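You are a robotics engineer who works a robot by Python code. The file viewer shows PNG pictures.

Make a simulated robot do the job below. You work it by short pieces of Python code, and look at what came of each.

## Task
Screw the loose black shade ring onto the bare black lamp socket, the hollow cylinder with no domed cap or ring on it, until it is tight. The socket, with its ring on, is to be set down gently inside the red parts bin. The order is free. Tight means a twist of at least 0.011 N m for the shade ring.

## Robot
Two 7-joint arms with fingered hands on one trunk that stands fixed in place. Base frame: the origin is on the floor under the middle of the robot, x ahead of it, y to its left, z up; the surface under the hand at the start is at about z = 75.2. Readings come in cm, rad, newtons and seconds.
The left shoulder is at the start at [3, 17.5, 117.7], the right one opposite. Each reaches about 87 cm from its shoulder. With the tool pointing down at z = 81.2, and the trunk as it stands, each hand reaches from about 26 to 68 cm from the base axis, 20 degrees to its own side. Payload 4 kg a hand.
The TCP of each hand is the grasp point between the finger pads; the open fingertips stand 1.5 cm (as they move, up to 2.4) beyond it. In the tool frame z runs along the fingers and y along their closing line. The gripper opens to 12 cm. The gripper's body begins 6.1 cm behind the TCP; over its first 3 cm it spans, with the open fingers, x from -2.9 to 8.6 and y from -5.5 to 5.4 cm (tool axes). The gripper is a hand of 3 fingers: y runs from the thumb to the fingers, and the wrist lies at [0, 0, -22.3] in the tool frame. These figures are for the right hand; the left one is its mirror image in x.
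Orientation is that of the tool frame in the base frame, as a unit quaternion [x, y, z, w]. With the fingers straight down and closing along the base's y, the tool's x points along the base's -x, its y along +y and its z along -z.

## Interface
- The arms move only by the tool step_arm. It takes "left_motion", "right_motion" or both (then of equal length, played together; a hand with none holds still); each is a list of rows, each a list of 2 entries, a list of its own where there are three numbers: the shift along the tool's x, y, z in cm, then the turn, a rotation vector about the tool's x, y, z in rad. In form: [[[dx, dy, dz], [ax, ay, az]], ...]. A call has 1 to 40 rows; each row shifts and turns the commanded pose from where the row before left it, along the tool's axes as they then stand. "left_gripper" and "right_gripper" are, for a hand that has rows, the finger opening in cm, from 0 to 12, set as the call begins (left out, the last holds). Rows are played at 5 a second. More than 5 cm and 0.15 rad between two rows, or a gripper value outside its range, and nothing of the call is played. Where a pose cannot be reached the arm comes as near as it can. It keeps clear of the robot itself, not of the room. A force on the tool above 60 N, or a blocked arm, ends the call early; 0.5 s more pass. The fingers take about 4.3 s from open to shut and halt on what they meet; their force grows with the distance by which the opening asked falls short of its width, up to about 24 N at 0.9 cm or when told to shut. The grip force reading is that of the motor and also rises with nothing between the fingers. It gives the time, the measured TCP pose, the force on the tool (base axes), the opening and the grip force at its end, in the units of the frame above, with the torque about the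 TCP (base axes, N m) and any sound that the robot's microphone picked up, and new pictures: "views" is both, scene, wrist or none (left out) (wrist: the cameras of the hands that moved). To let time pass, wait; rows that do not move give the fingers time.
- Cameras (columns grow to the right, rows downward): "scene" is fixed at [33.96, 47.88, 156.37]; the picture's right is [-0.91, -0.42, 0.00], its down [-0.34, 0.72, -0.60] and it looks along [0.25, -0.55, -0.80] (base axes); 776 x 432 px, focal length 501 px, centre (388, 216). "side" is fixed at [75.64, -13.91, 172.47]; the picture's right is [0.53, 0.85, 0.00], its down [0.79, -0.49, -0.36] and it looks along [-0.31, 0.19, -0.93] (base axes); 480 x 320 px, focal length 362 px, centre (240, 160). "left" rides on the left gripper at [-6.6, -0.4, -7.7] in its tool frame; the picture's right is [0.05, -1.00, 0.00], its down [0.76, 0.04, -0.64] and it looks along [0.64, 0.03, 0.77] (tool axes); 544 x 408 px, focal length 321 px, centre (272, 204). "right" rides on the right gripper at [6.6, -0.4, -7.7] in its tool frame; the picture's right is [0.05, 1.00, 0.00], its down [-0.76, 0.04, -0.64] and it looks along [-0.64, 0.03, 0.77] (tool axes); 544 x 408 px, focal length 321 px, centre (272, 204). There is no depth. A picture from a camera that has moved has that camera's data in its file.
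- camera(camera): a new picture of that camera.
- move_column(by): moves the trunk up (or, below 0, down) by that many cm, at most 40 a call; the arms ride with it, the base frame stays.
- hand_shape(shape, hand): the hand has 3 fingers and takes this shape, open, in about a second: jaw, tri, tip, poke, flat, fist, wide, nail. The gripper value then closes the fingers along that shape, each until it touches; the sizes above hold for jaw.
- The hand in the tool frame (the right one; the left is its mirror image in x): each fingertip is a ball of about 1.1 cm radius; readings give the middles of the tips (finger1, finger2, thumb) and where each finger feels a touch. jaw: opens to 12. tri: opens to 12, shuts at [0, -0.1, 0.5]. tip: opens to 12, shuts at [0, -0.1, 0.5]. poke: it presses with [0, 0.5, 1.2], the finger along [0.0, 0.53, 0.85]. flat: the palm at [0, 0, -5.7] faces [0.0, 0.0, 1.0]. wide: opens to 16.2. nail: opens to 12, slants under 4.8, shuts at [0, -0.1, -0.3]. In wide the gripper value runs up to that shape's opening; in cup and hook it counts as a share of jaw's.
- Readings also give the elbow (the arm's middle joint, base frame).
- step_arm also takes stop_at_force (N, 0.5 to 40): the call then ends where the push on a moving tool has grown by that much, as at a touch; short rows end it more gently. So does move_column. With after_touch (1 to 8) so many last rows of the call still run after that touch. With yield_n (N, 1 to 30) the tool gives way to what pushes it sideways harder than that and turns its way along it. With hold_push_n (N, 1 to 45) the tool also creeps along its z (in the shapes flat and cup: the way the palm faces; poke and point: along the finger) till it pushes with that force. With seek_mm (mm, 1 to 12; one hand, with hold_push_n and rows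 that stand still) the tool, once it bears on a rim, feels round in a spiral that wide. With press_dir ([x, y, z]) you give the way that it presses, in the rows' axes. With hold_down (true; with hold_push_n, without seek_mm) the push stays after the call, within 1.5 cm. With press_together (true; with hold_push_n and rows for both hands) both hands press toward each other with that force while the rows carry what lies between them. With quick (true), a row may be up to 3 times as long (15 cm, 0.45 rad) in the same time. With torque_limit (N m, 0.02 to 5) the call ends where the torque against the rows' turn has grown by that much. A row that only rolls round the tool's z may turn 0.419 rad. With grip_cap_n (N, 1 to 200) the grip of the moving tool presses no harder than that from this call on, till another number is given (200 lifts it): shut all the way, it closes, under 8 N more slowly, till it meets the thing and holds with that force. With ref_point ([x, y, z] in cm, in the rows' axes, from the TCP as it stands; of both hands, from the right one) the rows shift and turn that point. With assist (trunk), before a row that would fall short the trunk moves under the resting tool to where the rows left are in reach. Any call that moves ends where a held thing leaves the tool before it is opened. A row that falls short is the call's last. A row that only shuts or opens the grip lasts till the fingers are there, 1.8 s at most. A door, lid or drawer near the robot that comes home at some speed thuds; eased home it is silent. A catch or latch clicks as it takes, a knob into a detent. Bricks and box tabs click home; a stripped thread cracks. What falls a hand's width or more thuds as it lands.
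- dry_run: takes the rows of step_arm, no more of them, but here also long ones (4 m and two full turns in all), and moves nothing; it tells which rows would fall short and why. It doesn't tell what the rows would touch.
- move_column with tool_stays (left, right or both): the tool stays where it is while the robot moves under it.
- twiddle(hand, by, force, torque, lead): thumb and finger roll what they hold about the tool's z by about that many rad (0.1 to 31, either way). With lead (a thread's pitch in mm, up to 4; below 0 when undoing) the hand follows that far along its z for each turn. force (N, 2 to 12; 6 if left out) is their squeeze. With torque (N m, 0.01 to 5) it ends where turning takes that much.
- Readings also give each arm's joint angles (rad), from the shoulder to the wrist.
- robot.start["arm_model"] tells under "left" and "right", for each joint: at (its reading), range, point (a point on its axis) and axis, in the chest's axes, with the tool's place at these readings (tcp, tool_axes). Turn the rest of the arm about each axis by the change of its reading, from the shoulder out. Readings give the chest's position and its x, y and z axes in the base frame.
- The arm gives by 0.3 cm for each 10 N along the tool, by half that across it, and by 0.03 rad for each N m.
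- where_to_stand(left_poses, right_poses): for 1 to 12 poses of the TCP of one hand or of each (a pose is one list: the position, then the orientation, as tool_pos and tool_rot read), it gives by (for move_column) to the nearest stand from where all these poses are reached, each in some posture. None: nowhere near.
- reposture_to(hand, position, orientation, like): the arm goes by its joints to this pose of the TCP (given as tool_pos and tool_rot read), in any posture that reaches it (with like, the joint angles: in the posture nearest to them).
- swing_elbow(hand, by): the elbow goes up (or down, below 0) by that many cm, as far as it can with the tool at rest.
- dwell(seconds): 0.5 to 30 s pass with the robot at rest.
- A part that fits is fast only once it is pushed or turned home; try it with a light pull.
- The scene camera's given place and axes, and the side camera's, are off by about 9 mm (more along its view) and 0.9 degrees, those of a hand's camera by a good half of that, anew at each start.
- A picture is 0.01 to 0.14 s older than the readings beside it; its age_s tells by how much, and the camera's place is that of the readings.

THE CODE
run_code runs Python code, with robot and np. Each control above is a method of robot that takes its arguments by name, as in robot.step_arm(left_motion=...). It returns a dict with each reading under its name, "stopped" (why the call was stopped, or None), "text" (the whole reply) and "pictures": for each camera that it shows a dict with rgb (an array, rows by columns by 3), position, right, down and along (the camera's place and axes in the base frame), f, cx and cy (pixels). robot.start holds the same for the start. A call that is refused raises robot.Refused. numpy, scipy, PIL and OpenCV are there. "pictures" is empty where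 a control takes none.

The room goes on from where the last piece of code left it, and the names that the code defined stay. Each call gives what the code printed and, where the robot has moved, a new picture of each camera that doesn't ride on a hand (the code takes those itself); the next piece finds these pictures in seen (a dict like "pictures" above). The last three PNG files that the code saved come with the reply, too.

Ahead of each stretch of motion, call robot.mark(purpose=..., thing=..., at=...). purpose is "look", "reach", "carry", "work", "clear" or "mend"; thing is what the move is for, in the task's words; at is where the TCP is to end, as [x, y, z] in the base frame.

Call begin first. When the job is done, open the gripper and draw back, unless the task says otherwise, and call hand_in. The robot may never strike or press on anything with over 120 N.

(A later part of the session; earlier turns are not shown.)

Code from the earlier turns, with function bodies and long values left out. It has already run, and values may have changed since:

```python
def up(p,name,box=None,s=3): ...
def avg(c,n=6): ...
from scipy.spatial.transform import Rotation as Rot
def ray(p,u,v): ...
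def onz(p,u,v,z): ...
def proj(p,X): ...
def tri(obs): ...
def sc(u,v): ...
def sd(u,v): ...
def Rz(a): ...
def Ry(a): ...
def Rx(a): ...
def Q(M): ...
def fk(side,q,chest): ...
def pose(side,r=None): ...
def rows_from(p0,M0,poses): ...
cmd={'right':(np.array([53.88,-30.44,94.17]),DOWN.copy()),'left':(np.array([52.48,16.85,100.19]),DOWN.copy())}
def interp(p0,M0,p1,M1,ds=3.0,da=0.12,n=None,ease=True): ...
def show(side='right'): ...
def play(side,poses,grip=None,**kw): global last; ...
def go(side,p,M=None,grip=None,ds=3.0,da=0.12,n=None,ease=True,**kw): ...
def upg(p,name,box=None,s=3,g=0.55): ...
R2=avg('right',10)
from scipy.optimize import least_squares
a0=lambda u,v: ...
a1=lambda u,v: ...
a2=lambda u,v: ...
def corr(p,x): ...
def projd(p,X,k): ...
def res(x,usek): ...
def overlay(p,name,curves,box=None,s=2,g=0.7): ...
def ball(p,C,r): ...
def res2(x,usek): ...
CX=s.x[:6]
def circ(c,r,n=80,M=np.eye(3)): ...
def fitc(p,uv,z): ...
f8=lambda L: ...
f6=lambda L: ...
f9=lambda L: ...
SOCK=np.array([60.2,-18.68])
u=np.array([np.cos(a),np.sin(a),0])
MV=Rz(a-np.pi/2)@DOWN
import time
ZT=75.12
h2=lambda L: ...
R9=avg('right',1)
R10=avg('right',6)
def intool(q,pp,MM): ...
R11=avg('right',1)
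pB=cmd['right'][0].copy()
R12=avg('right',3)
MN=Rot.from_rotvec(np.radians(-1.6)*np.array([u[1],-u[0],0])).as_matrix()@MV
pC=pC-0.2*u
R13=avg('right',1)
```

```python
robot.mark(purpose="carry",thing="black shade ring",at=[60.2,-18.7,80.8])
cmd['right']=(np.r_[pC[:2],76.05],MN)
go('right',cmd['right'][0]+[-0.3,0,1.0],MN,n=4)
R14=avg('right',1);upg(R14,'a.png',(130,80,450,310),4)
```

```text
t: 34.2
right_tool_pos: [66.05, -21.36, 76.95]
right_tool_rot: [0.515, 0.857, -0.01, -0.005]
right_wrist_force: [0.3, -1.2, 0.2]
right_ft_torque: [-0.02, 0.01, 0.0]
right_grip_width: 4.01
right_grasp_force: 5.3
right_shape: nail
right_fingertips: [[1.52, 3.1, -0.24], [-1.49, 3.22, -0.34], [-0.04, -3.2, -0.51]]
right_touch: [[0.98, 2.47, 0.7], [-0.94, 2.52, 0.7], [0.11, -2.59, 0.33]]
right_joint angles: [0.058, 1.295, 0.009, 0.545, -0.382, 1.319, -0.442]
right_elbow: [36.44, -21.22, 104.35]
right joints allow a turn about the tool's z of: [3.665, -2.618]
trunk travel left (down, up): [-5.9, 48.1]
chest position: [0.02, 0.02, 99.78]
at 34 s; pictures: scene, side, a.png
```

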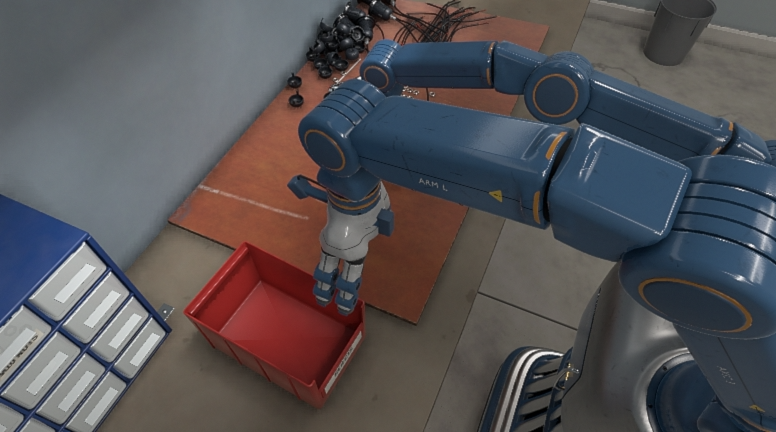

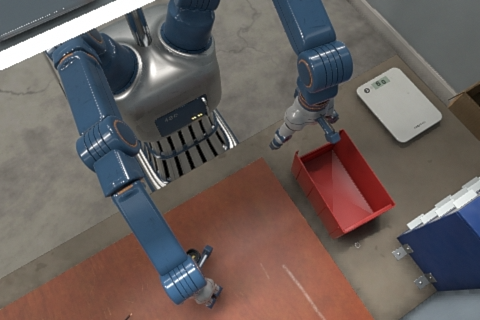

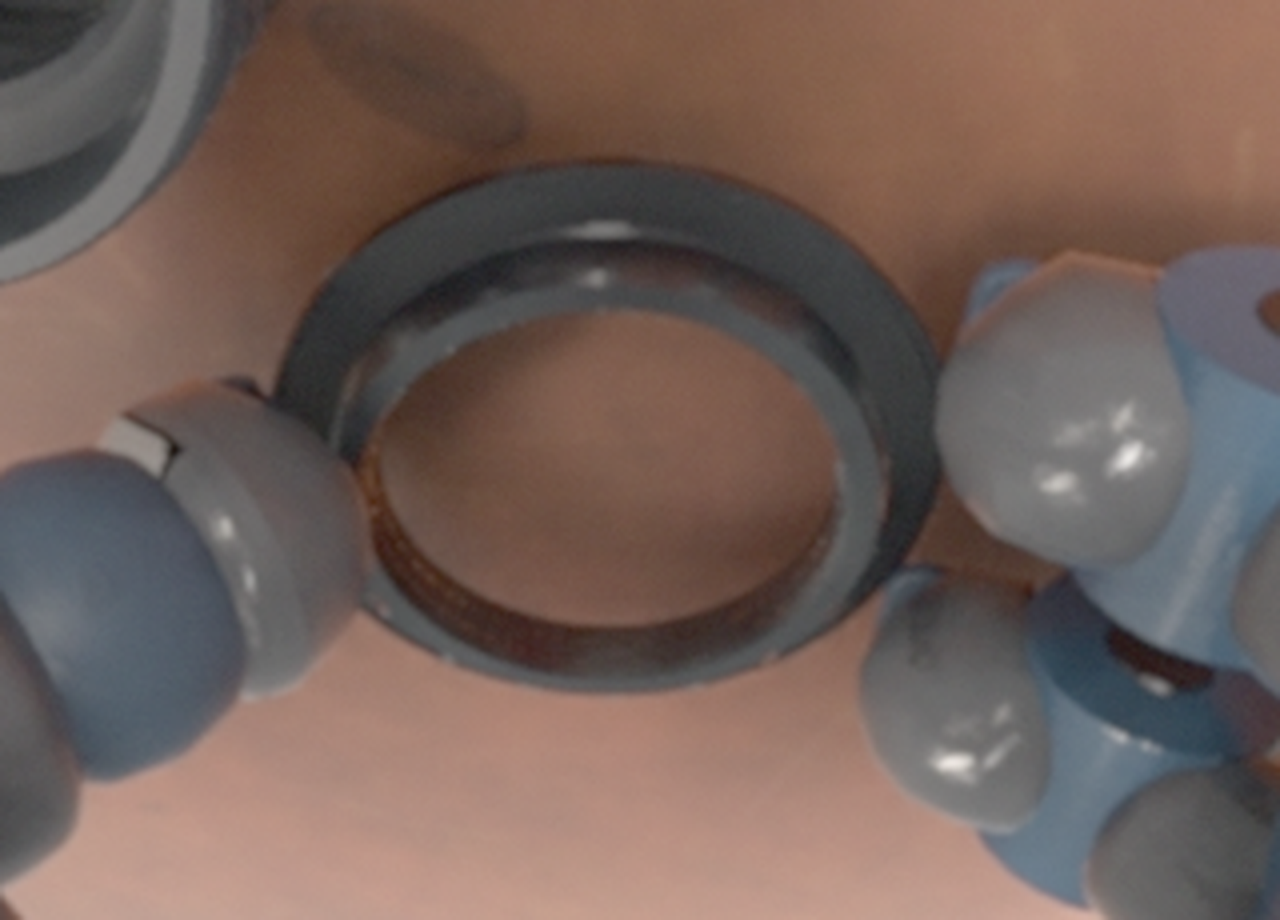

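```python
f4=lambda L,b:[(b[0]+u_/4,b[1]+v_/4) for u_,v_ in L]
q13=corr(R13,CX)
pp13=np.array([66.35,-21.36,76.13]);MM13=Rot.from_quat([0.515,0.857,-0.011,-0.005]).as_matrix()
c,e=fitc(q13,f4([(275,315),(330,190),(450,105),(605,78),(770,110),(890,200),(938,290),(935,440),(905,495)],(130,100)),ZT+0.1);print(c,e)
print(fitc(q13,f4([(610,229),(612,603),(838,400),(420,300),(800,305),(790,535)],(130,100)),ZT+0.7))
rc=MM13.T@(np.r_[c[:2],ZT]-pp13);print('ring bottom centre in tool',rc)
for nm,pic,pts in [('R10',R10,[(0,65),(60,150),(150,208),(250,227),(320,205),(365,150),(378,80),(370,10)]),('R9',R9,[(745,30),(745,130),(780,210),(850,255),(920,262),(1000,245),(1080,203)]),('R11',R11,[(0,298),(80,337),(175,351),(270,325),(335,255),(356,160),(340,70)])]:
    for h in [4.0,4.2,4.4]: print(nm,h,fitc(corr(pic,CX),h2(pts),ZT+h))
C0=cmd['right'][0]+MN@rc;C1=np.r_[SOCK,ZT+4.2+1.0]
PHI=2.3;N=20;poses=[]
sm=lambda s:(lambda t:t*t*(3-2*t))(np.clip(s,0,1))
for i in range(1,N+1):
    s=i/N;C=C0.copy();C[2]+=(C1[2]-C0[2])*sm(s/0.55);C[:2]+=(C1-C0)[:2]*sm((s-0.35)/0.65)
    M=Rz(PHI*(0.6*s+0.4*sm(s)))@MN;poses.append((C-M@rc,M))
print(robot.dry_run(right_motion=rows_from(*cmd['right'],poses))['text'])
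```

```text
[ 66.324 -21.513   2.931] 0.05273965097199307
(array([ 66.283, -21.535,   2.015]), np.float64(0.052939858708528575))
ring bottom centre in tool [-0.121 -0.07   1.012]
R10 4.0 (array([ 60.136, -18.529,   1.939]), np.float64(0.046521977245524315))
R10 4.2 (array([ 60.204, -18.441,   1.884]), np.float64(0.045210903054313745))
R10 4.4 (array([ 60.271, -18.353,   1.829]), np.float64(0.04389982886511001))
R9 4.0 (array([ 60.384, -18.393,   1.941]), np.float64(0.011702572794021648))
R9 4.2 (array([ 60.261, -18.424,   1.874]), np.float64(0.011294538234155826))
R9 4.4 (array([ 60.139, -18.456,   1.806]), np.float64(0.010886503672469905))
R11 4.0 (array([ 60.032, -18.434,   1.927]), np.float64(0.037431304028943346))
R11 4.2 (array([ 60.121, -18.309,   1.843]), np.float64(0.035804652320700736))
R11 4.4 (array([ 60.211, -18.184,   1.76 ]), np.float64(0.03417800061243792))
every row is in reach
right fingertips at the last pose, as now bent (base frame): [[56.7, -19.1, 81.5], [57.6, -16.3, 81.5], [63.1, -19.9, 81.9]]
at 34 s; pictures: scene, side
```

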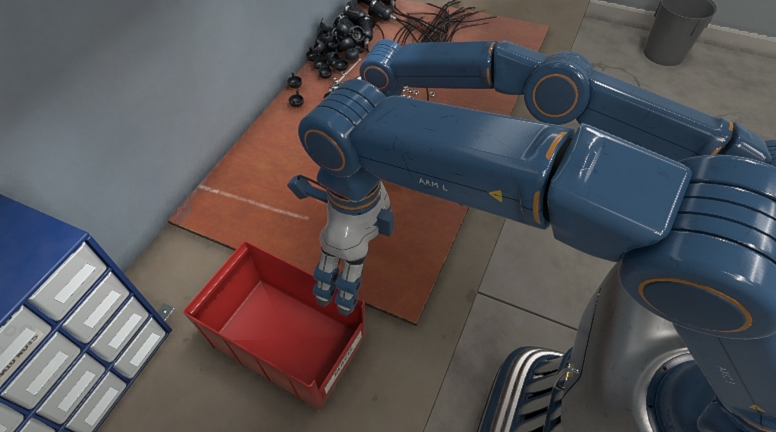

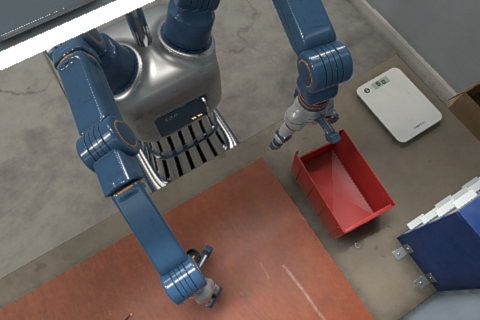

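```python
SOCK=np.array([60.22,-18.47]);rc=np.array([-0.02,-0.07,0.9])
C0=cmd['right'][0]+MN@rc;C1=np.r_[SOCK,ZT+4.25+0.8]
poses=[]
for i in range(1,N+1):
    s=i/N;C=C0.copy();C[2]+=(C1[2]-C0[2])*sm(s/0.5);C[:2]+=(C1-C0)[:2]*sm((s-0.35)/0.65)
    M=Rz(PHI*(0.6*s+0.4*sm(s)))@MN;poses.append((C-M@rc,M))
robot.mark(purpose="carry",thing="black shade ring",at=list(poses[-1][0]))
play('right',poses)
R15=avg('right',8);upg(R15,'a.png',(130,50,450,310),4)
```

```text
t: 38.8
right_tool_pos: [60.11, -18.52, 81.16]
right_tool_rot: [-0.573, 0.82, -0.012, 0.009]
right_wrist_force: [0.8, 0.4, -0.1]
right_ft_torque: [0.01, 0.02, 0.0]
right_grip_width: 4.12
right_grasp_force: 3.9
right_shape: nail
right_fingertips: [[1.43, 3.24, -0.28], [-1.49, 3.22, -0.34], [-0.04, -3.2, -0.51]]
right_touch: [[0.9, 2.47, 0.66], [-0.84, 2.49, 0.72], [0.11, -2.64, 0.48]]
right_joint angles: [0.166, 0.944, 0.319, 1.22, -0.709, 1.098, -2.409]
right_elbow: [31.75, -26.79, 114.29]
right joints allow a turn about the tool's z of: [6.283, -0.698]
trunk travel left (down, up): [-5.9, 48.1]
chest position: [0.01, 0.02, 99.78]
at 39 s; pictures: scene, side, a.png
```

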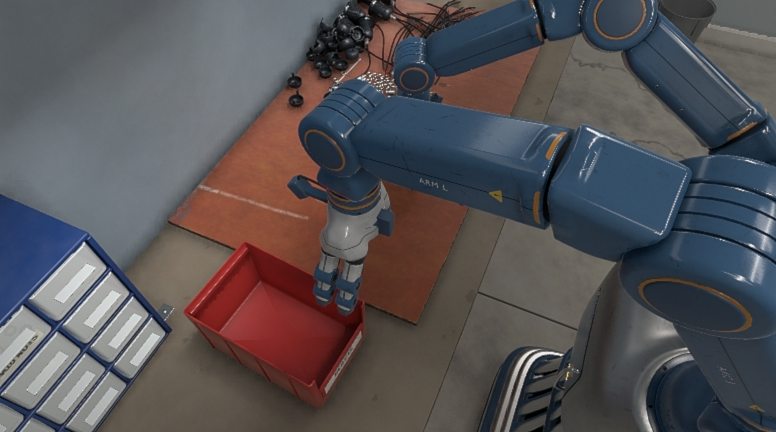

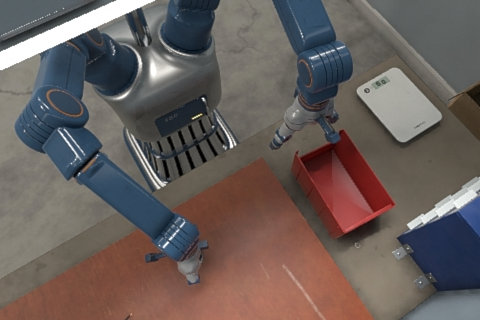

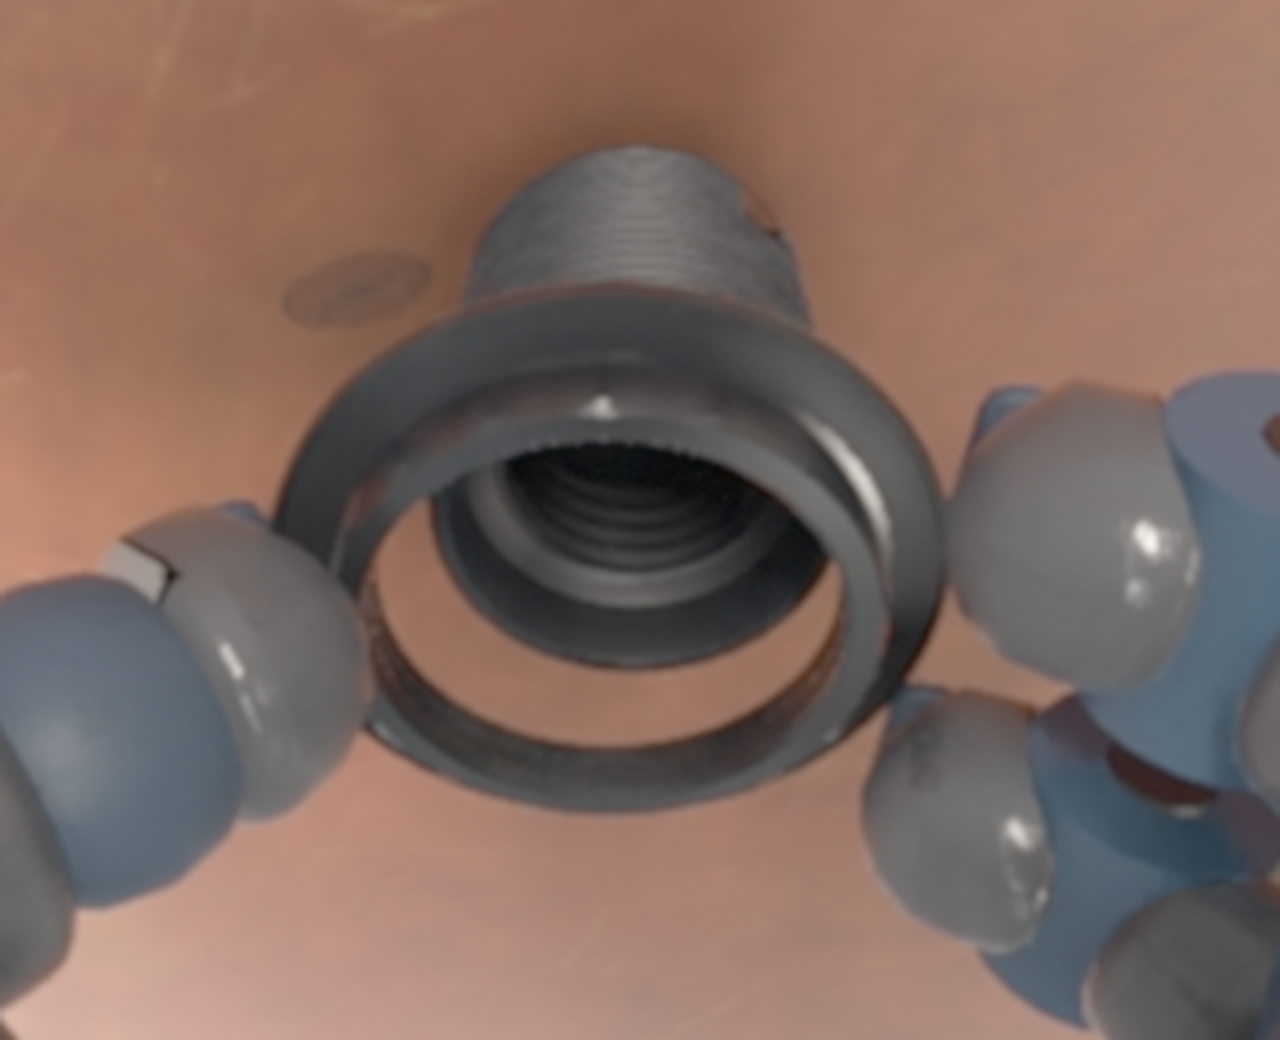

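```python
from scipy.ndimage import map_coordinates,gaussian_filter
def snap(p,X,w=3.0,minc=6):
    """snap projected curve points to the strongest edge in the red channel"""
    uv=proj(p,X);t=np.gradient(uv,axis=0);t/=np.linalg.norm(t,axis=1)[:,None];n=np.c_[t[:,1],-t[:,0]]
    I=gaussian_filter(np.asarray(p['rgb'],float)[...,0],0.6);s=np.arange(-w,w+.01,0.1);out=[]
    for a_,b_ in zip(uv,n):
        P_=a_+s[:,None]*b_
        if P_.min()<2 or P_[:,0].max()>541 or P_[:,1].max()>405: continue
        v=map_coordinates(I,[P_[:,1]-.5,P_[:,0]-.5],order=3);g=np.abs(np.gradient(v,s));k=g.argmax()
        if 1<k<len(s)-2 and g[k]>minc: out.append(P_[k])
    return np.array(out).reshape(-1,2)
def arc(c,r,a0,a1,M=np.eye(3),st=4):
    t=np.radians(np.arange(a0,a1+.1,st));return np.asarray(c)+(r*np.stack([np.cos(t),np.sin(t),0*t],1))@M.T
def cres(p,uv,c,n,r):
    d=p['along']+np.outer((uv[:,0]-p['cx'])/p['f'],p['right'])+np.outer((uv[:,1]-p['cy'])/p['f'],p['down'])
    X=p['position']+d*(((c-p['position'])@n)/(d@n))[:,None];return np.linalg.norm(X-c,axis=1)-r
def camaz(p,c): return np.degrees(np.arctan2(*(p['position']-c)[[1,0]]))
def ringedges(p,c,M=np.eye(3),free=False,w=3,dims=(2.85,1.95,2.27,0.7)):
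    A=camaz(p,c);n=M[:,2];Rf,Ri,Ro,H=dims
    return [snap(p,arc(c+0.05*n,Rf,A-60,A+60,M),w),snap(p,arc(c+H*n,Ri,A-55,A+55,M),w),snap(p,arc(c,Ri,A+110,A+250,M),w),snap(p,arc(c+H*n,Ro,A+150,A+210,M),w)]
def ringres(p,E,c,n,dims):
    Rf,Ri,Ro,H=dims
    return np.concatenate([cres(p,E[0],c+0.05*n,n,Rf),cres(p,E[1],c+H*n,n,Ri),cres(p,E[2],c,n,Ri),cres(p,E[3],c+H*n,n,Ro)])
ez=np.array([0,0,1.])
for nm,pic,c0 in [('R2',R2,[69.47,-19.43]),('R10',R10,[66.43,-21.25]),('R13',R13,[66.3,-21.47])]:
    q=corr(pic,CX);c0=np.r_[c0,ZT];dims=(2.85,1.95,2.27,0.7)
    for it in range(3):
        E=ringedges(q,c0,dims=dims,w=4 if it==0 else 2.5)
        s=least_squares(lambda x:ringres(q,E,x[:3],ez,(2.85,*x[3:])),np.r_[c0,dims[1:]],loss='soft_l1',f_scale=0.02);c0=s.x[:3];dims=(2.85,*s.x[3:])
    print(nm,s.x,np.std(s.fun),[len(e) for e in E])
DIMS=dims;print('in tool',MM13.T@(c0-pp13),MM13.T@ez)
def fitring(q,c0,dims=None):
    dims=dims or DIMS;x=np.r_[c0,0,0]
    for it in range(3):
        M=Rot.from_rotvec([x[3],x[4],0]).as_matrix();E=ringedges(q,x[:3],M,dims=dims,w=4 if it==0 else 2.5)
        s=least_squares(lambda x:ringres(q,E,x[:3],Rot.from_rotvec([x[3],x[4],0]).apply(ez),dims),x,loss='soft_l1',f_scale=0.02);x=s.x
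    return x,np.std(s.fun),[len(e) for e in E]
print('R13',fitring(corr(R13,CX),c0))
print('R14',fitring(corr(R14,CX),c0+[-0.3,0,0.85]))
pp,MM=pose('right');q15=corr(R15,CX)
xr=fitring(q15,pp+MM@(MM13.T@(c0-pp13)));print('R15',xr)
b=(130,50)
topS=f4([(430,500),(445,560),(500,625),(570,660),(635,670),(710,658),(780,620),(825,570)],b);botS=f4([(480,245),(520,190),(580,155),(640,146),(700,158),(735,180)],b)
for z in [75.0,75.15,75.3]: print(z,fitc(q15,botS,z))
for z in [79.2,79.35,79.5,79.65]: print(z,fitc(q15,topS,z))
```

```text
R2 [ 69.31  -19.437  75.403   1.935   2.438   0.509] 0.013300708675404801 [31, 23, 36, 16]
R10 [ 66.419 -21.23   75.314   1.946   2.428   0.551] 0.011471098558322772 [31, 20, 36, 16]
R13 [ 66.206 -21.344  75.402   1.957   2.283   0.598] 0.014854319307800845 [31, 20, 31, 16]
in tool [ 0.083 -0.102  0.73 ] [-0.003 -0.024 -1.   ]
R13 (array([ 66.218, -21.366,  75.37 ,  -0.005,  -0.006]), np.float64(0.014017761179228731), [31, 20, 31, 16])
R14 (array([ 65.956, -21.321,  76.321,  -0.05 ,   0.041]), np.float64(0.019607142620283714), [10, 4, 31, 16])
R15 (array([ 60.329, -18.796,  80.247,  -0.036,   0.005]), np.float64(0.014844243925507672), [24, 25, 36, 12])
75.0 (array([ 60.174, -18.691,   1.865]), np.float64(0.011231075409642077))
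75.15 (array([ 60.154, -18.765,   1.845]), np.float64(0.011107359658695692))
75.3 (array([ 60.133, -18.84 ,   1.824]), np.float64(0.010983643911993246))
79.2 (array([ 60.104, -18.722,   1.855]), np.float64(0.017617092207471208))
79.35 (array([ 60.076, -18.829,   1.826]), np.float64(0.01733648168072688))
79.5 (array([ 60.048, -18.935,   1.796]), np.float64(0.017055871147159785))
79.65 (array([ 60.019, -19.042,   1.767]), np.float64(0.016775260618574483))
at 39 s; pictures: none, as the robot has not moved
```

```python
rc=MM.T@(xr[0][:3]-pp);print(rc)
Cc=cmd['right'][0]+cmd['right'][1]@rc
MS=Rx(0.018)@cmd['right'][1]
Cc=Cc+[-0.24,-0.06,-0.6]
go('right',Cc-MS@rc,MS,n=3)
time.sleep(0.3)
R16=avg('right',6);upg(R16,'a.png',(130,50,450,310),4)
pp,MM=pose('right');q=corr(R16,CX)
xr=fitring(q,pp+MM@rc);print(xr)
def fitsock(q,c,z,a0,a1,r=1.816):
    c=np.r_[c[:2],z]
    for it in range(2):
        A=camaz(q,c);E=snap(q,arc(c,r,A+a0,A+a1),3.5 if it==0 else 2)
        s=least_squares(lambda x:cres(q,E,np.r_[x,z],ez,r),c[:2],loss='soft_l1',f_scale=0.02);c=np.r_[s.x,z]
    return c,np.std(s.fun),len(E)
print(fitsock(q,[60.12,-18.87],75.36,-55,25),fitsock(q,[60.07,-18.87],79.40,120,240))
```

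```text
[ 0.185 -0.273  0.921]
t: 39.9
right_tool_pos: [59.9, -18.76, 80.4]
right_tool_rot: [-0.572, 0.82, -0.005, 0.013]
right_wrist_force: [-0.2, -0.1, -0.1]
right_ft_torque: [-0.01, 0.01, 0.01]
right_grip_width: 4.12
right_grasp_force: 5.3
right_shape: nail
right_fingertips: [[1.43, 3.24, -0.28], [-1.49, 3.22, -0.34], [-0.04, -3.2, -0.51]]
right_touch: [[0.89, 2.49, 0.73], [-0.9, 2.54, 0.66], [0.12, -2.67, 0.34]]
right_joint angles: [0.183, 0.946, 0.325, 1.234, -0.702, 1.077, -2.414]
right_elbow: [31.59, -27.05, 113.97]
right joints allow a turn about the tool's z of: [6.283, -0.698]
trunk travel left (down, up): [-5.9, 48.1]
chest position: [0.01, 0.02, 99.78]
(array([ 60.157, -18.915,  79.518,  -0.02 ,   0.002]), np.float64(0.018669318734574794), [25, 25, 36, 16])
(array([ 60.234, -18.956,  75.36 ]), np.float64(0.0263304919501081), 11) (array([ 59.91 , -18.854,  79.4  ]), np.float64(0.04915156395667116), 24)
at 40 s; pictures: scene, side, a.png
```

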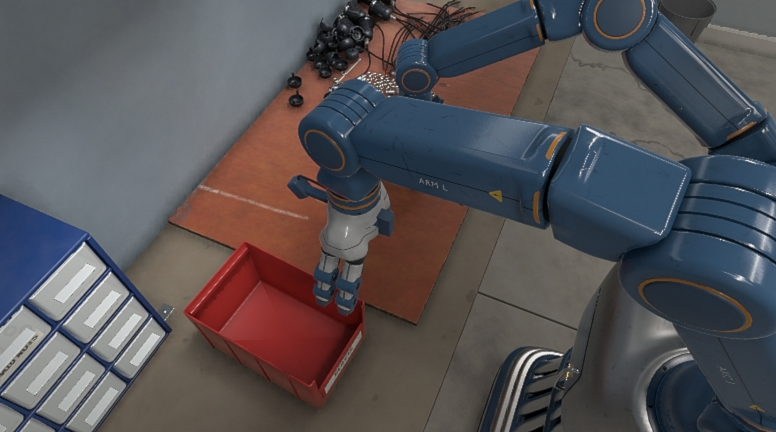

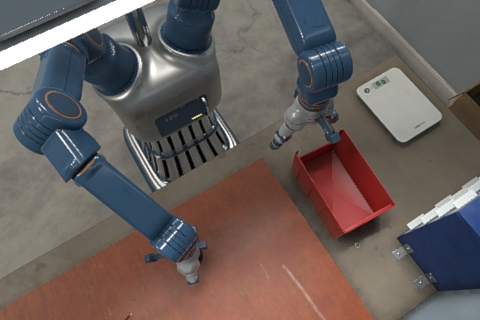

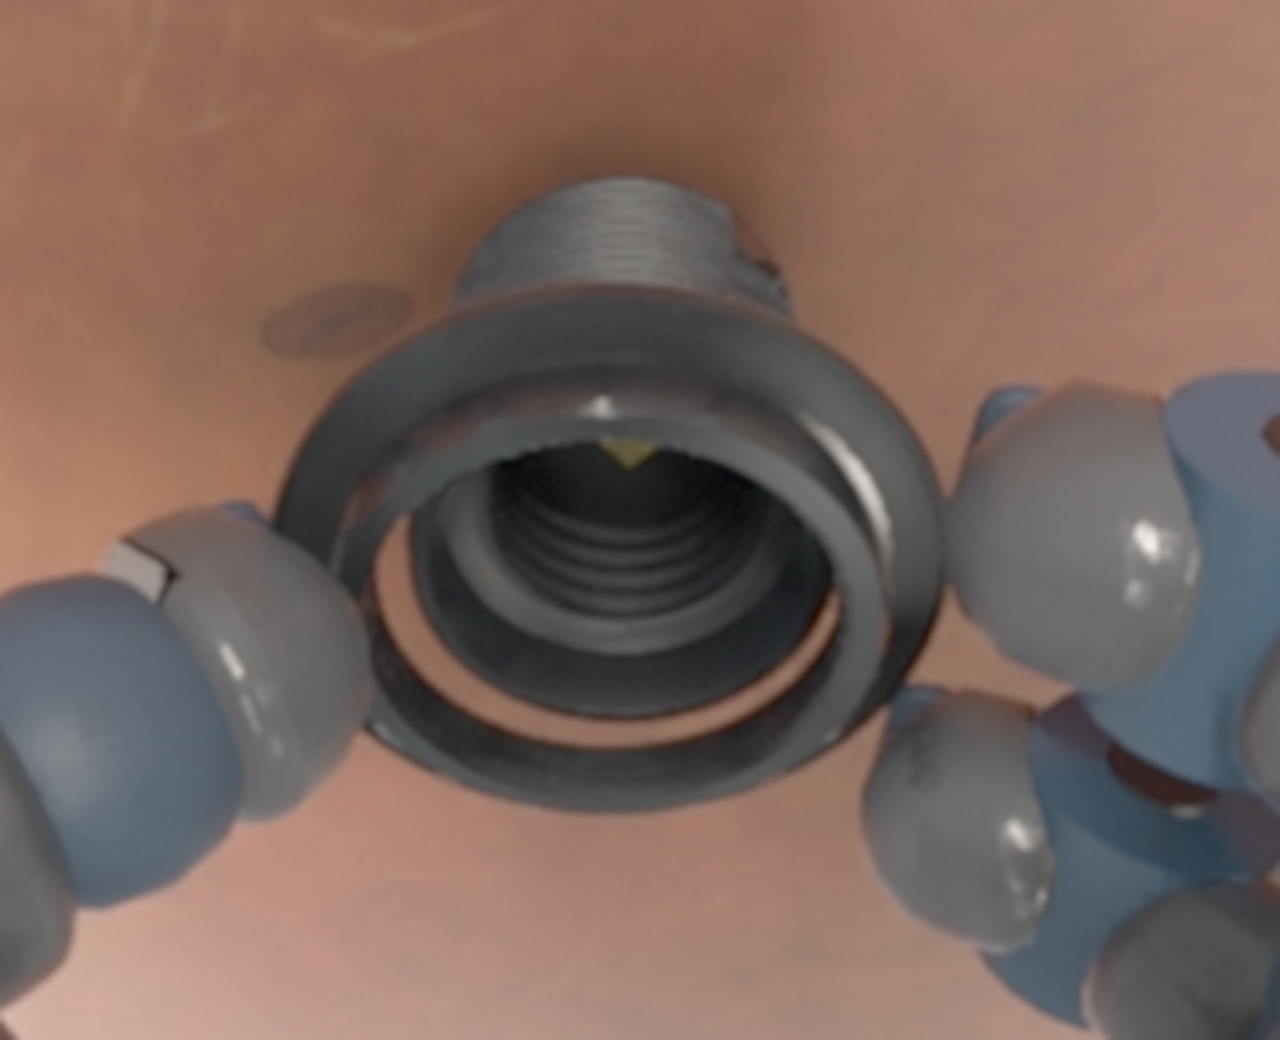

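```python
topS=f4([(408,530),(420,600),(470,665),(540,704),(620,719),(710,703),(780,662),(830,595)],b)
botS=f4([(462,275),(500,222),(560,187),(622,177),(680,188),(720,207)],b)
rin=f4([(378,600),(410,665),(480,720),(610,748),(720,727),(800,672),(838,615)],b)
print(fitc(q,topS,79.4),fitc(q,botS,75.36),fitc(q,rin,79.5))
```

```text
(array([ 60.009, -19.032,   1.801]), np.float64(0.02629505719814129)) (array([ 60.093, -18.95 ,   1.81 ]), np.float64(0.005776257031027576)) (array([ 60.169, -18.928,   1.983]), np.float64(0.01727764865698167))
at 40 s; pictures: none, as the robot has not moved
```

```python
p0=cmd['right'][0]+[-0.13,-0.06,0]
robot.mark(purpose="carry",thing="black shade ring",at=list(p0-[0,0,0.6]))
poses=[(p0,MS)]+[(p0-[0,0,0.08*i],MS) for i in range(1,12)]
play('right',poses,stop_at_force=1.5)
R17=avg('right',3);upg(R17,'a.png',(130,50,450,310),4)
print(p0)
```

```text
t: 41.7
right_tool_pos: [59.87, -18.63, 80.24]
right_tool_rot: [-0.572, 0.82, -0.005, 0.013]
right_wrist_force: [-0.2, -1.6, -0.4]
right_ft_torque: [-0.01, 0.0, 0.02]
right_grip_width: 3.83
right_grasp_force: 5.4
right_shape: nail
right_fingertips: [[1.47, 2.88, -0.42], [-1.47, 2.98, -0.46], [0.05, -2.91, -0.68]]
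right_joint angles: [0.183, 0.946, 0.323, 1.239, -0.703, 1.072, -2.412]
right_elbow: [31.59, -27.05, 113.97]
right joints allow a turn about the tool's z of: [6.283, -0.698]
trunk travel left (down, up): [-5.9, 48.1]
chest position: [0.01, 0.02, 99.78]
stopped in row 7 (right hand): the force on the tool changed by as much as was asked; the commanded pose now lies on the row's line, as far along as the tool got
[ 59.754 -18.592  80.473]
at 43 s; pictures: scene, side, a.png
```

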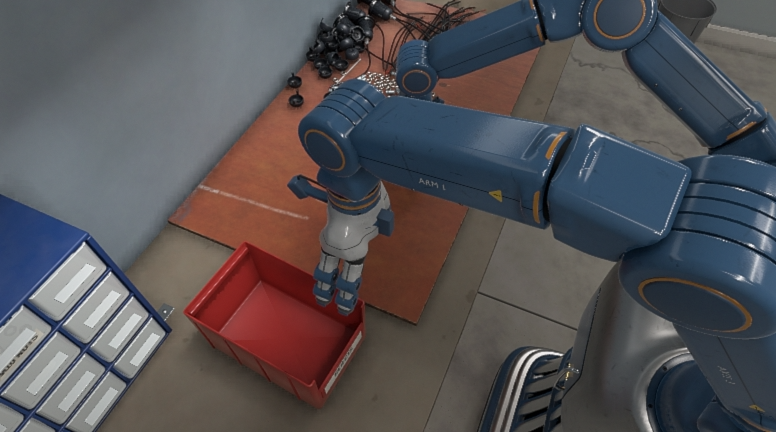

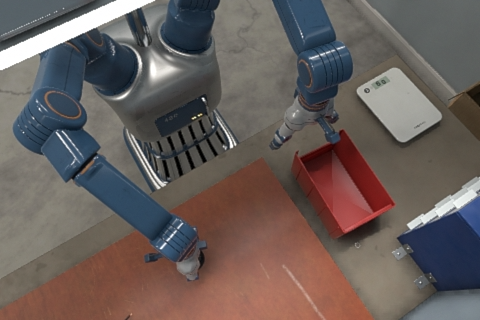

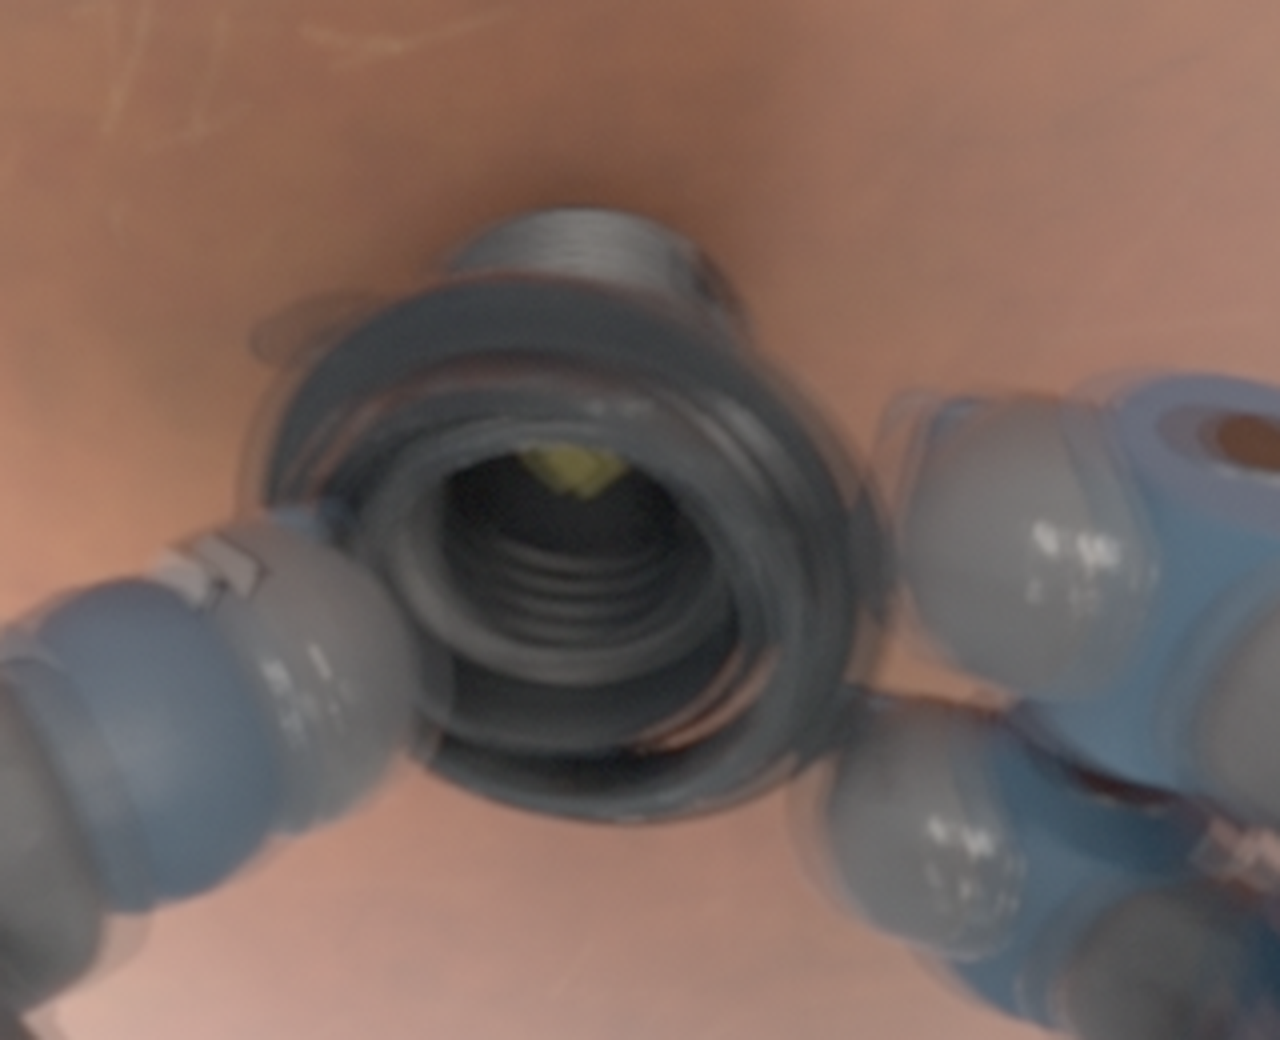

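```python
R18=avg('right',4);upg(R18,'a.png',(130,50,450,310),4)
D8=avg('side',3);up(D8,'side.png',(160,230,240,305),10)
```

```text
at 45 s; pictures: a.png, side.png
```

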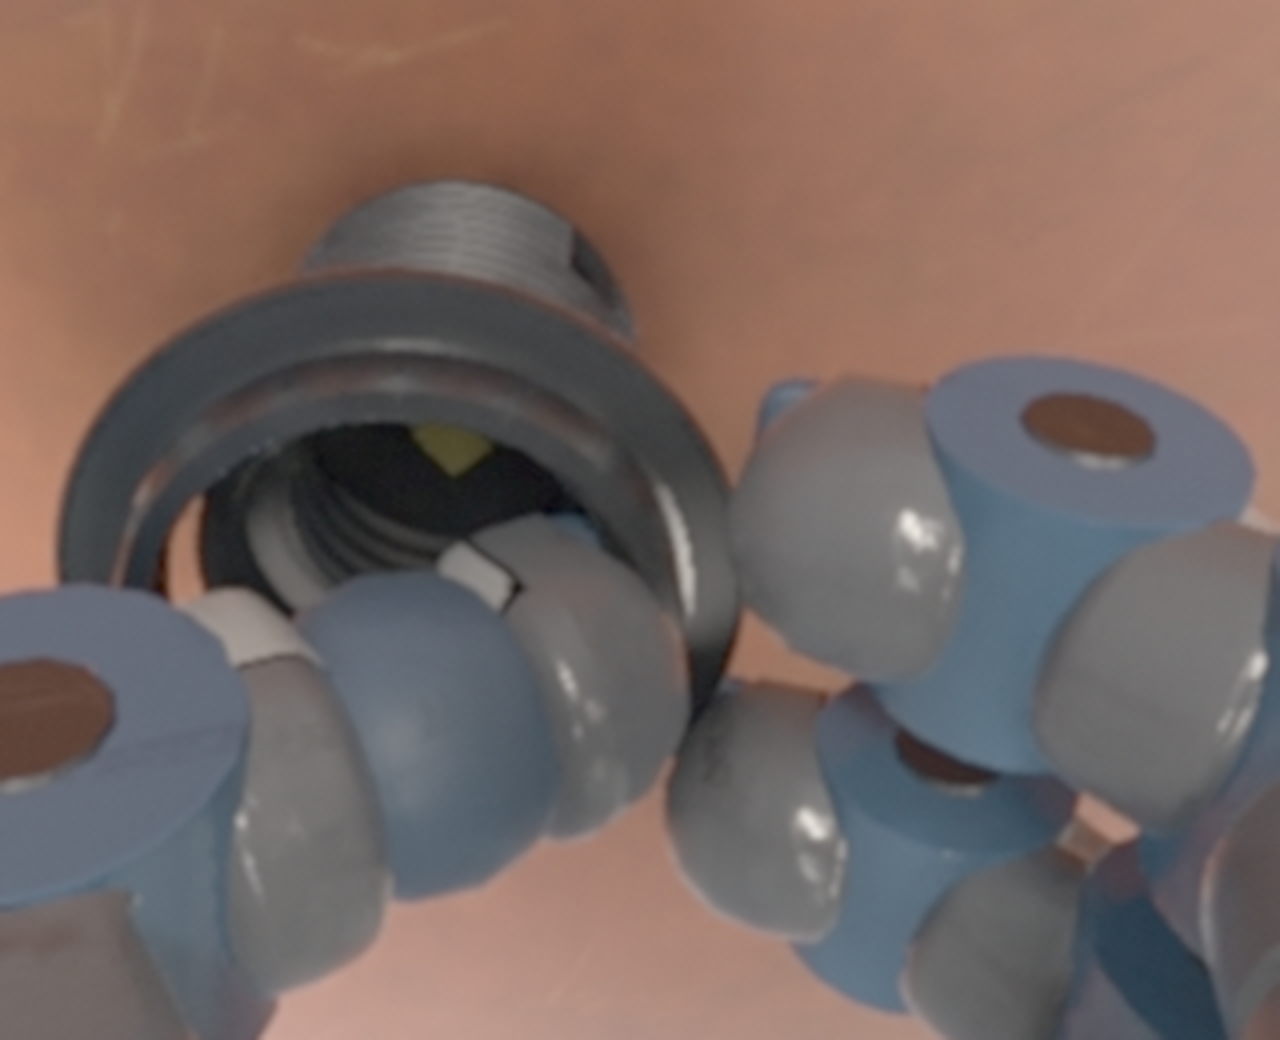

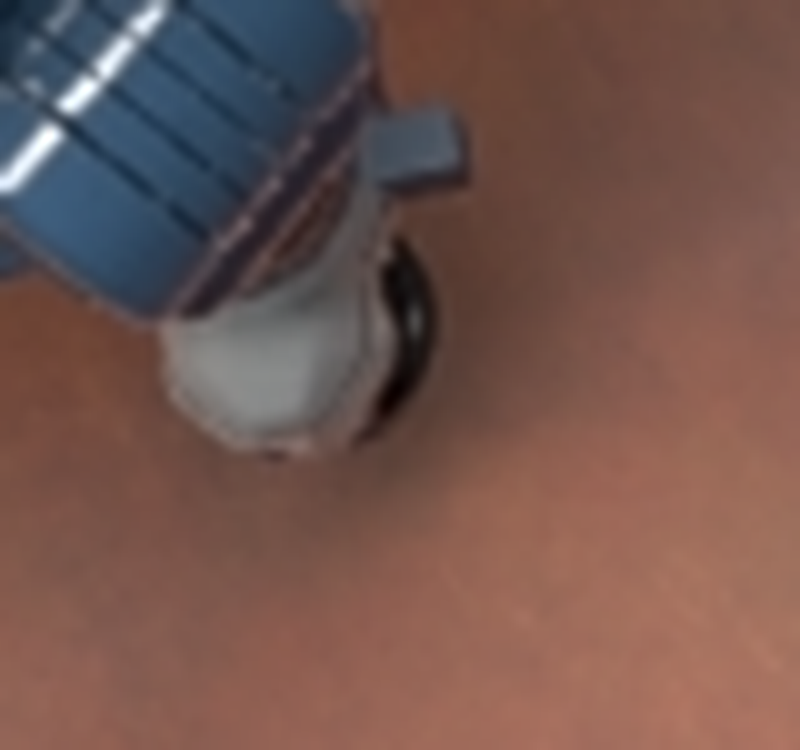

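```python
robot.mark(purpose="mend",thing="black shade ring",at=[59.87,-18.63,80.24])
last=robot.dwell(seconds=0.5);show()
R18=avg('right',8);q=corr(R18,CX);pp,MM=pose('right')
botS=f4([(310,255),(345,215),(400,187),(455,180),(510,190),(560,215)],b)
print('sock bottom',fitc(q,botS,75.36))
fl=f4([(58,570),(70,480),(130,385),(240,300),(400,269),(540,297),(660,380),(725,480),(742,600),(715,705)],b)
for z in [79.1,79.3,79.5,79.7]: print(z,fitc(q,fl,z))
c,_=fitc(q,fl,79.4)
E=[np.array(fl),np.array(f4([(165,540),(205,485),(290,437),(400,421),(500,436),(580,480),(635,545)],b))]
def rr(x):
    n=Rot.from_rotvec([x[3],x[4],0]).apply(ez);return np.r_[cres(q,E[0],x[:3]+0.05*n,n,2.85),cres(q,E[1],x[:3]+0.6*n,n,1.955)]
s=least_squares(rr,[c[0],c[1],79.4,0,0]);print(s.x,np.std(s.fun));x=s.x;Mr=Rot.from_rotvec([x[3],x[4],0]).as_matrix()
cs,_=fitc(q,botS,75.36)
overlay(q,'o.png',[(circ(x[:3],2.85,M=Mr),'yellow'),(circ(x[:3],1.955,M=Mr),'orange'),(circ(np.r_[cs[:2],75.36],1.816),'cyan'),(circ(np.r_[cs[:2],79.4],1.816),'cyan')],box=(130,50,450,310),s=4,g=0.55)
```

```text
t: 45.5
right_tool_pos: [59.82, -18.67, 80.21]
right_tool_rot: [-0.572, 0.82, -0.005, 0.013]
right_wrist_force: [0.2, 0.3, -0.5]
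right_mean force: [0.23, -0.5, -0.05]
right_ft_torque: [-0.01, -0.01, -0.01]
right_grip_width: 0.05
right_grasp_force: 5.1
right_shape: nail
right_fingertips: [[1.48, 1.63, -0.17], [-1.53, 1.55, -0.32], [0.02, -0.79, -0.47]]
right_touch: [[0.9, 0.95, 0.73], [-1.02, 0.85, 0.57], [0.31, -0.03, 0.47]]
right_joint angles: [0.183, 0.944, 0.323, 1.243, -0.705, 1.07, -2.41]
right_elbow: [31.76, -26.98, 113.8]
trunk travel left (down, up): [-5.9, 48.1]
chest position: [0.01, 0.02, 99.78]
sock bottom (array([ 61.434, -19.222,   1.833]), np.float64(0.0024006532225373522))
79.1 (array([ 61.634, -18.921,   3.023]), np.float64(0.12362045644471209))
79.3 (array([ 61.546, -19.074,   2.953]), np.float64(0.12074233583604821))
79.5 (array([ 61.459, -19.227,   2.883]), np.float64(0.11786421525443291))
79.7 (array([ 61.371, -19.38 ,   2.812]), np.float64(0.11498609466554433))
[ 61.484 -19.155  79.602   0.157  -0.149] 0.028565558639115862
at 46 s; pictures: scene, side, o.png
```

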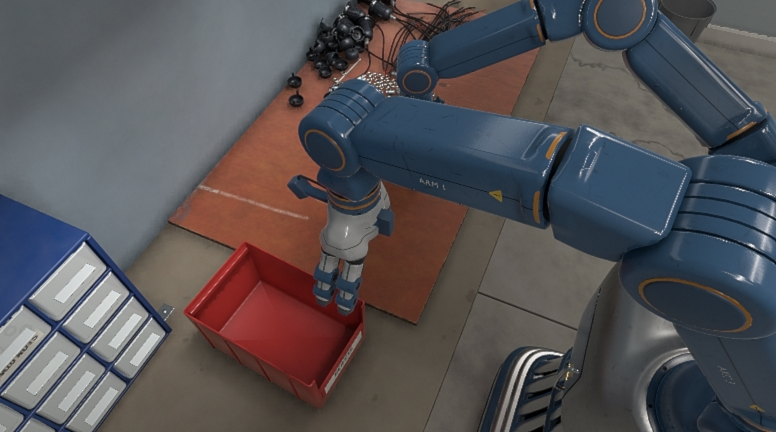

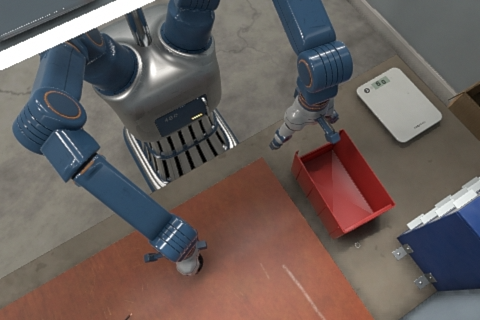

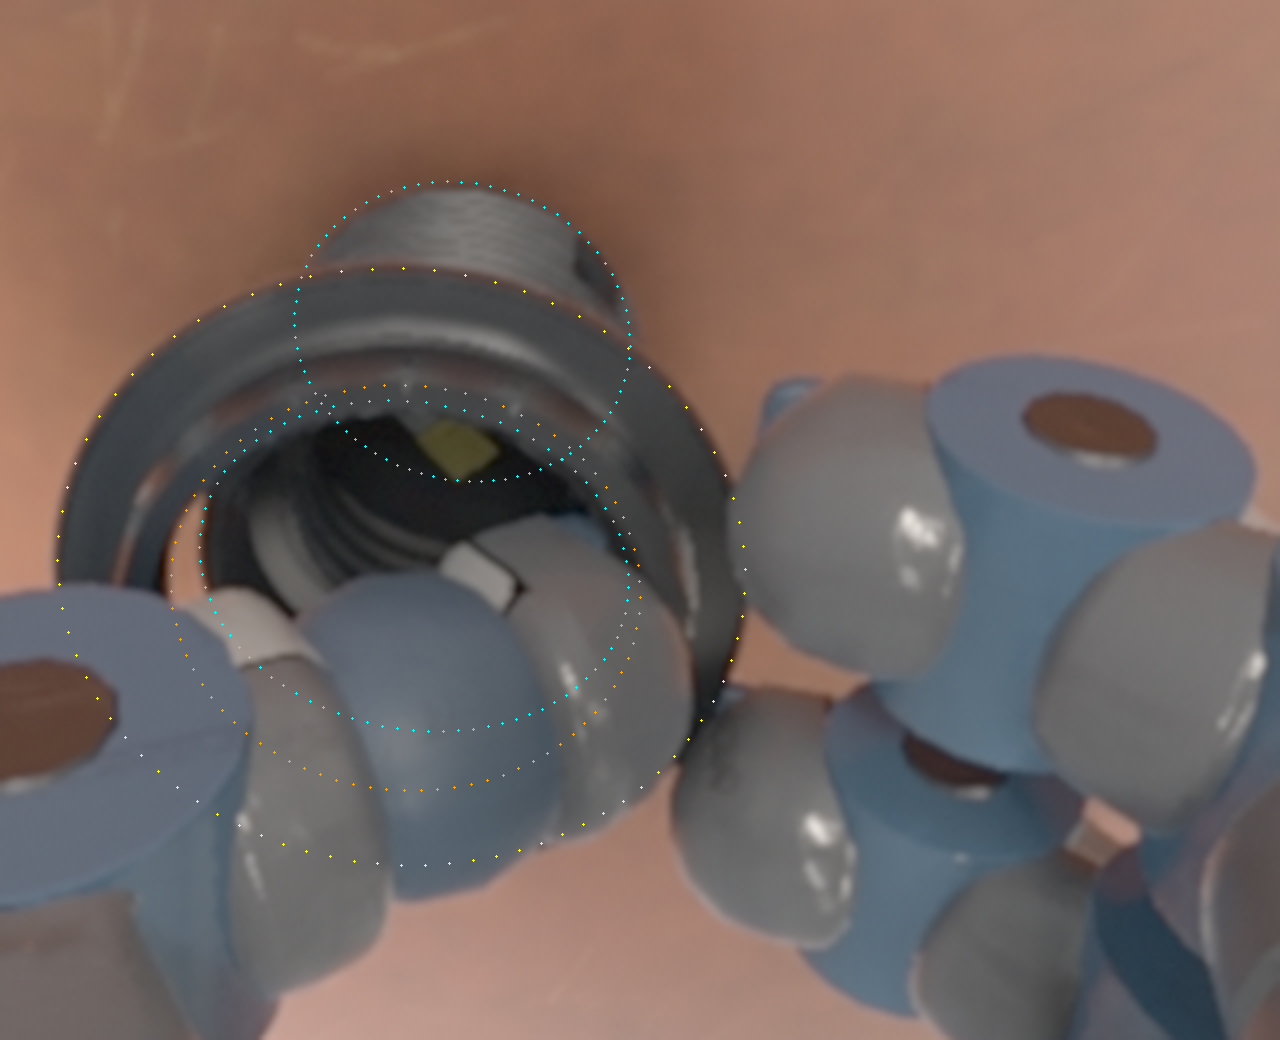

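```python
R19=avg('right',8);q=corr(R19,CX)
upg(R19,'a.png',(135,85,335,245),6,g=0.5)
```

```text
at 46 s; pictures: a.png
```

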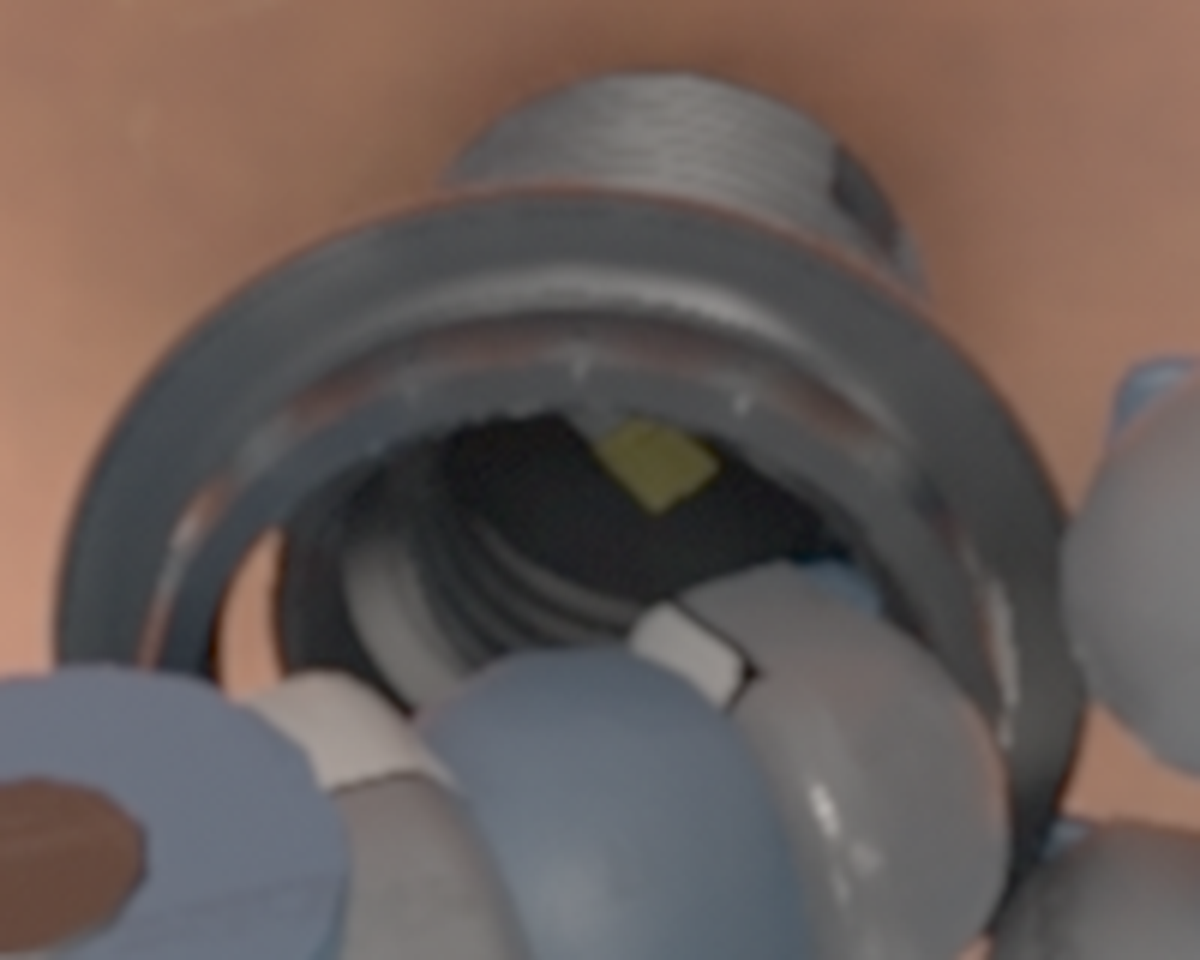

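```python
g6=lambda L:np.array([(135+u_/6,85+v_/6) for u_,v_ in L])
Ef=g6([(53,640),(62,540),(110,420),(200,315),(300,243),(420,200),(560,186),(700,203),(830,250),(950,340),(1030,450),(1068,530),(1086,710),(1075,780),(1048,845)])
Ei=g6([(272,528),(340,470),(420,432),(550,410),(660,417),(760,462),(840,530),(900,615)])
Eb=g6([(450,165),(490,122),(560,86),(650,70),(740,83),(810,122)])
Et=g6([(277,550),(275,600),(284,665)])
def rr(x):
    n=Rot.from_rotvec([x[3],x[4],0]).apply(ez);return np.r_[cres(q,Ef,x[:3]+0.05*n,n,2.85),cres(q,Ei,x[:3]+0.62*n,n,1.955)]
for t0 in [(0,0),(0.15,-0.15),(-.1,.1)]:
    s=least_squares(rr,[61.4,-19.2,79.4,*t0]);print(s.x,np.std(s.fun))
x=s.x;Mr=Rot.from_rotvec([x[3],x[4],0]).as_matrix()
s2=least_squares(lambda y:np.r_[cres(q,Eb,np.r_[y,75.36],ez,1.816)],[61.4,-19.2]);print(s2.x,s2.fun,cres(q,Et,np.r_[s2.x,79.4],ez,1.816))
cs=s2.x
overlay(q,'o.png',[(circ(x[:3],2.85,M=Mr),'yellow'),(circ(x[:3],1.955,M=Mr),'orange'),(circ(x[:3]+0.62*Mr[:,2],1.955,M=Mr),'red'),(circ(np.r_[cs[:2],75.36],1.816),'cyan'),(circ(np.r_[cs[:2],79.4],1.816),'cyan')],box=(130,50,450,310),s=4,g=0.55)
print('ring in tool',MM.T@(x[:3]-pp),MM.T@Mr[:,2])
```

```text
[ 61.475 -19.204  79.628   0.166  -0.118] 0.02060298097807096
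[ 61.475 -19.204  79.628   0.166  -0.118] 0.020602983754723022
[ 61.475 -19.204  79.628   0.166  -0.118] 0.020602983112486775
[ 61.432 -19.171] [ 0.002  0.004 -0.011 -0.001  0.015 -0.009] [ 0.046 -0.004 -0.029]
ring in tool [-0.061 -1.724  0.623] [ 0.18   0.03  -0.983]
at 46 s; pictures: o.png
```

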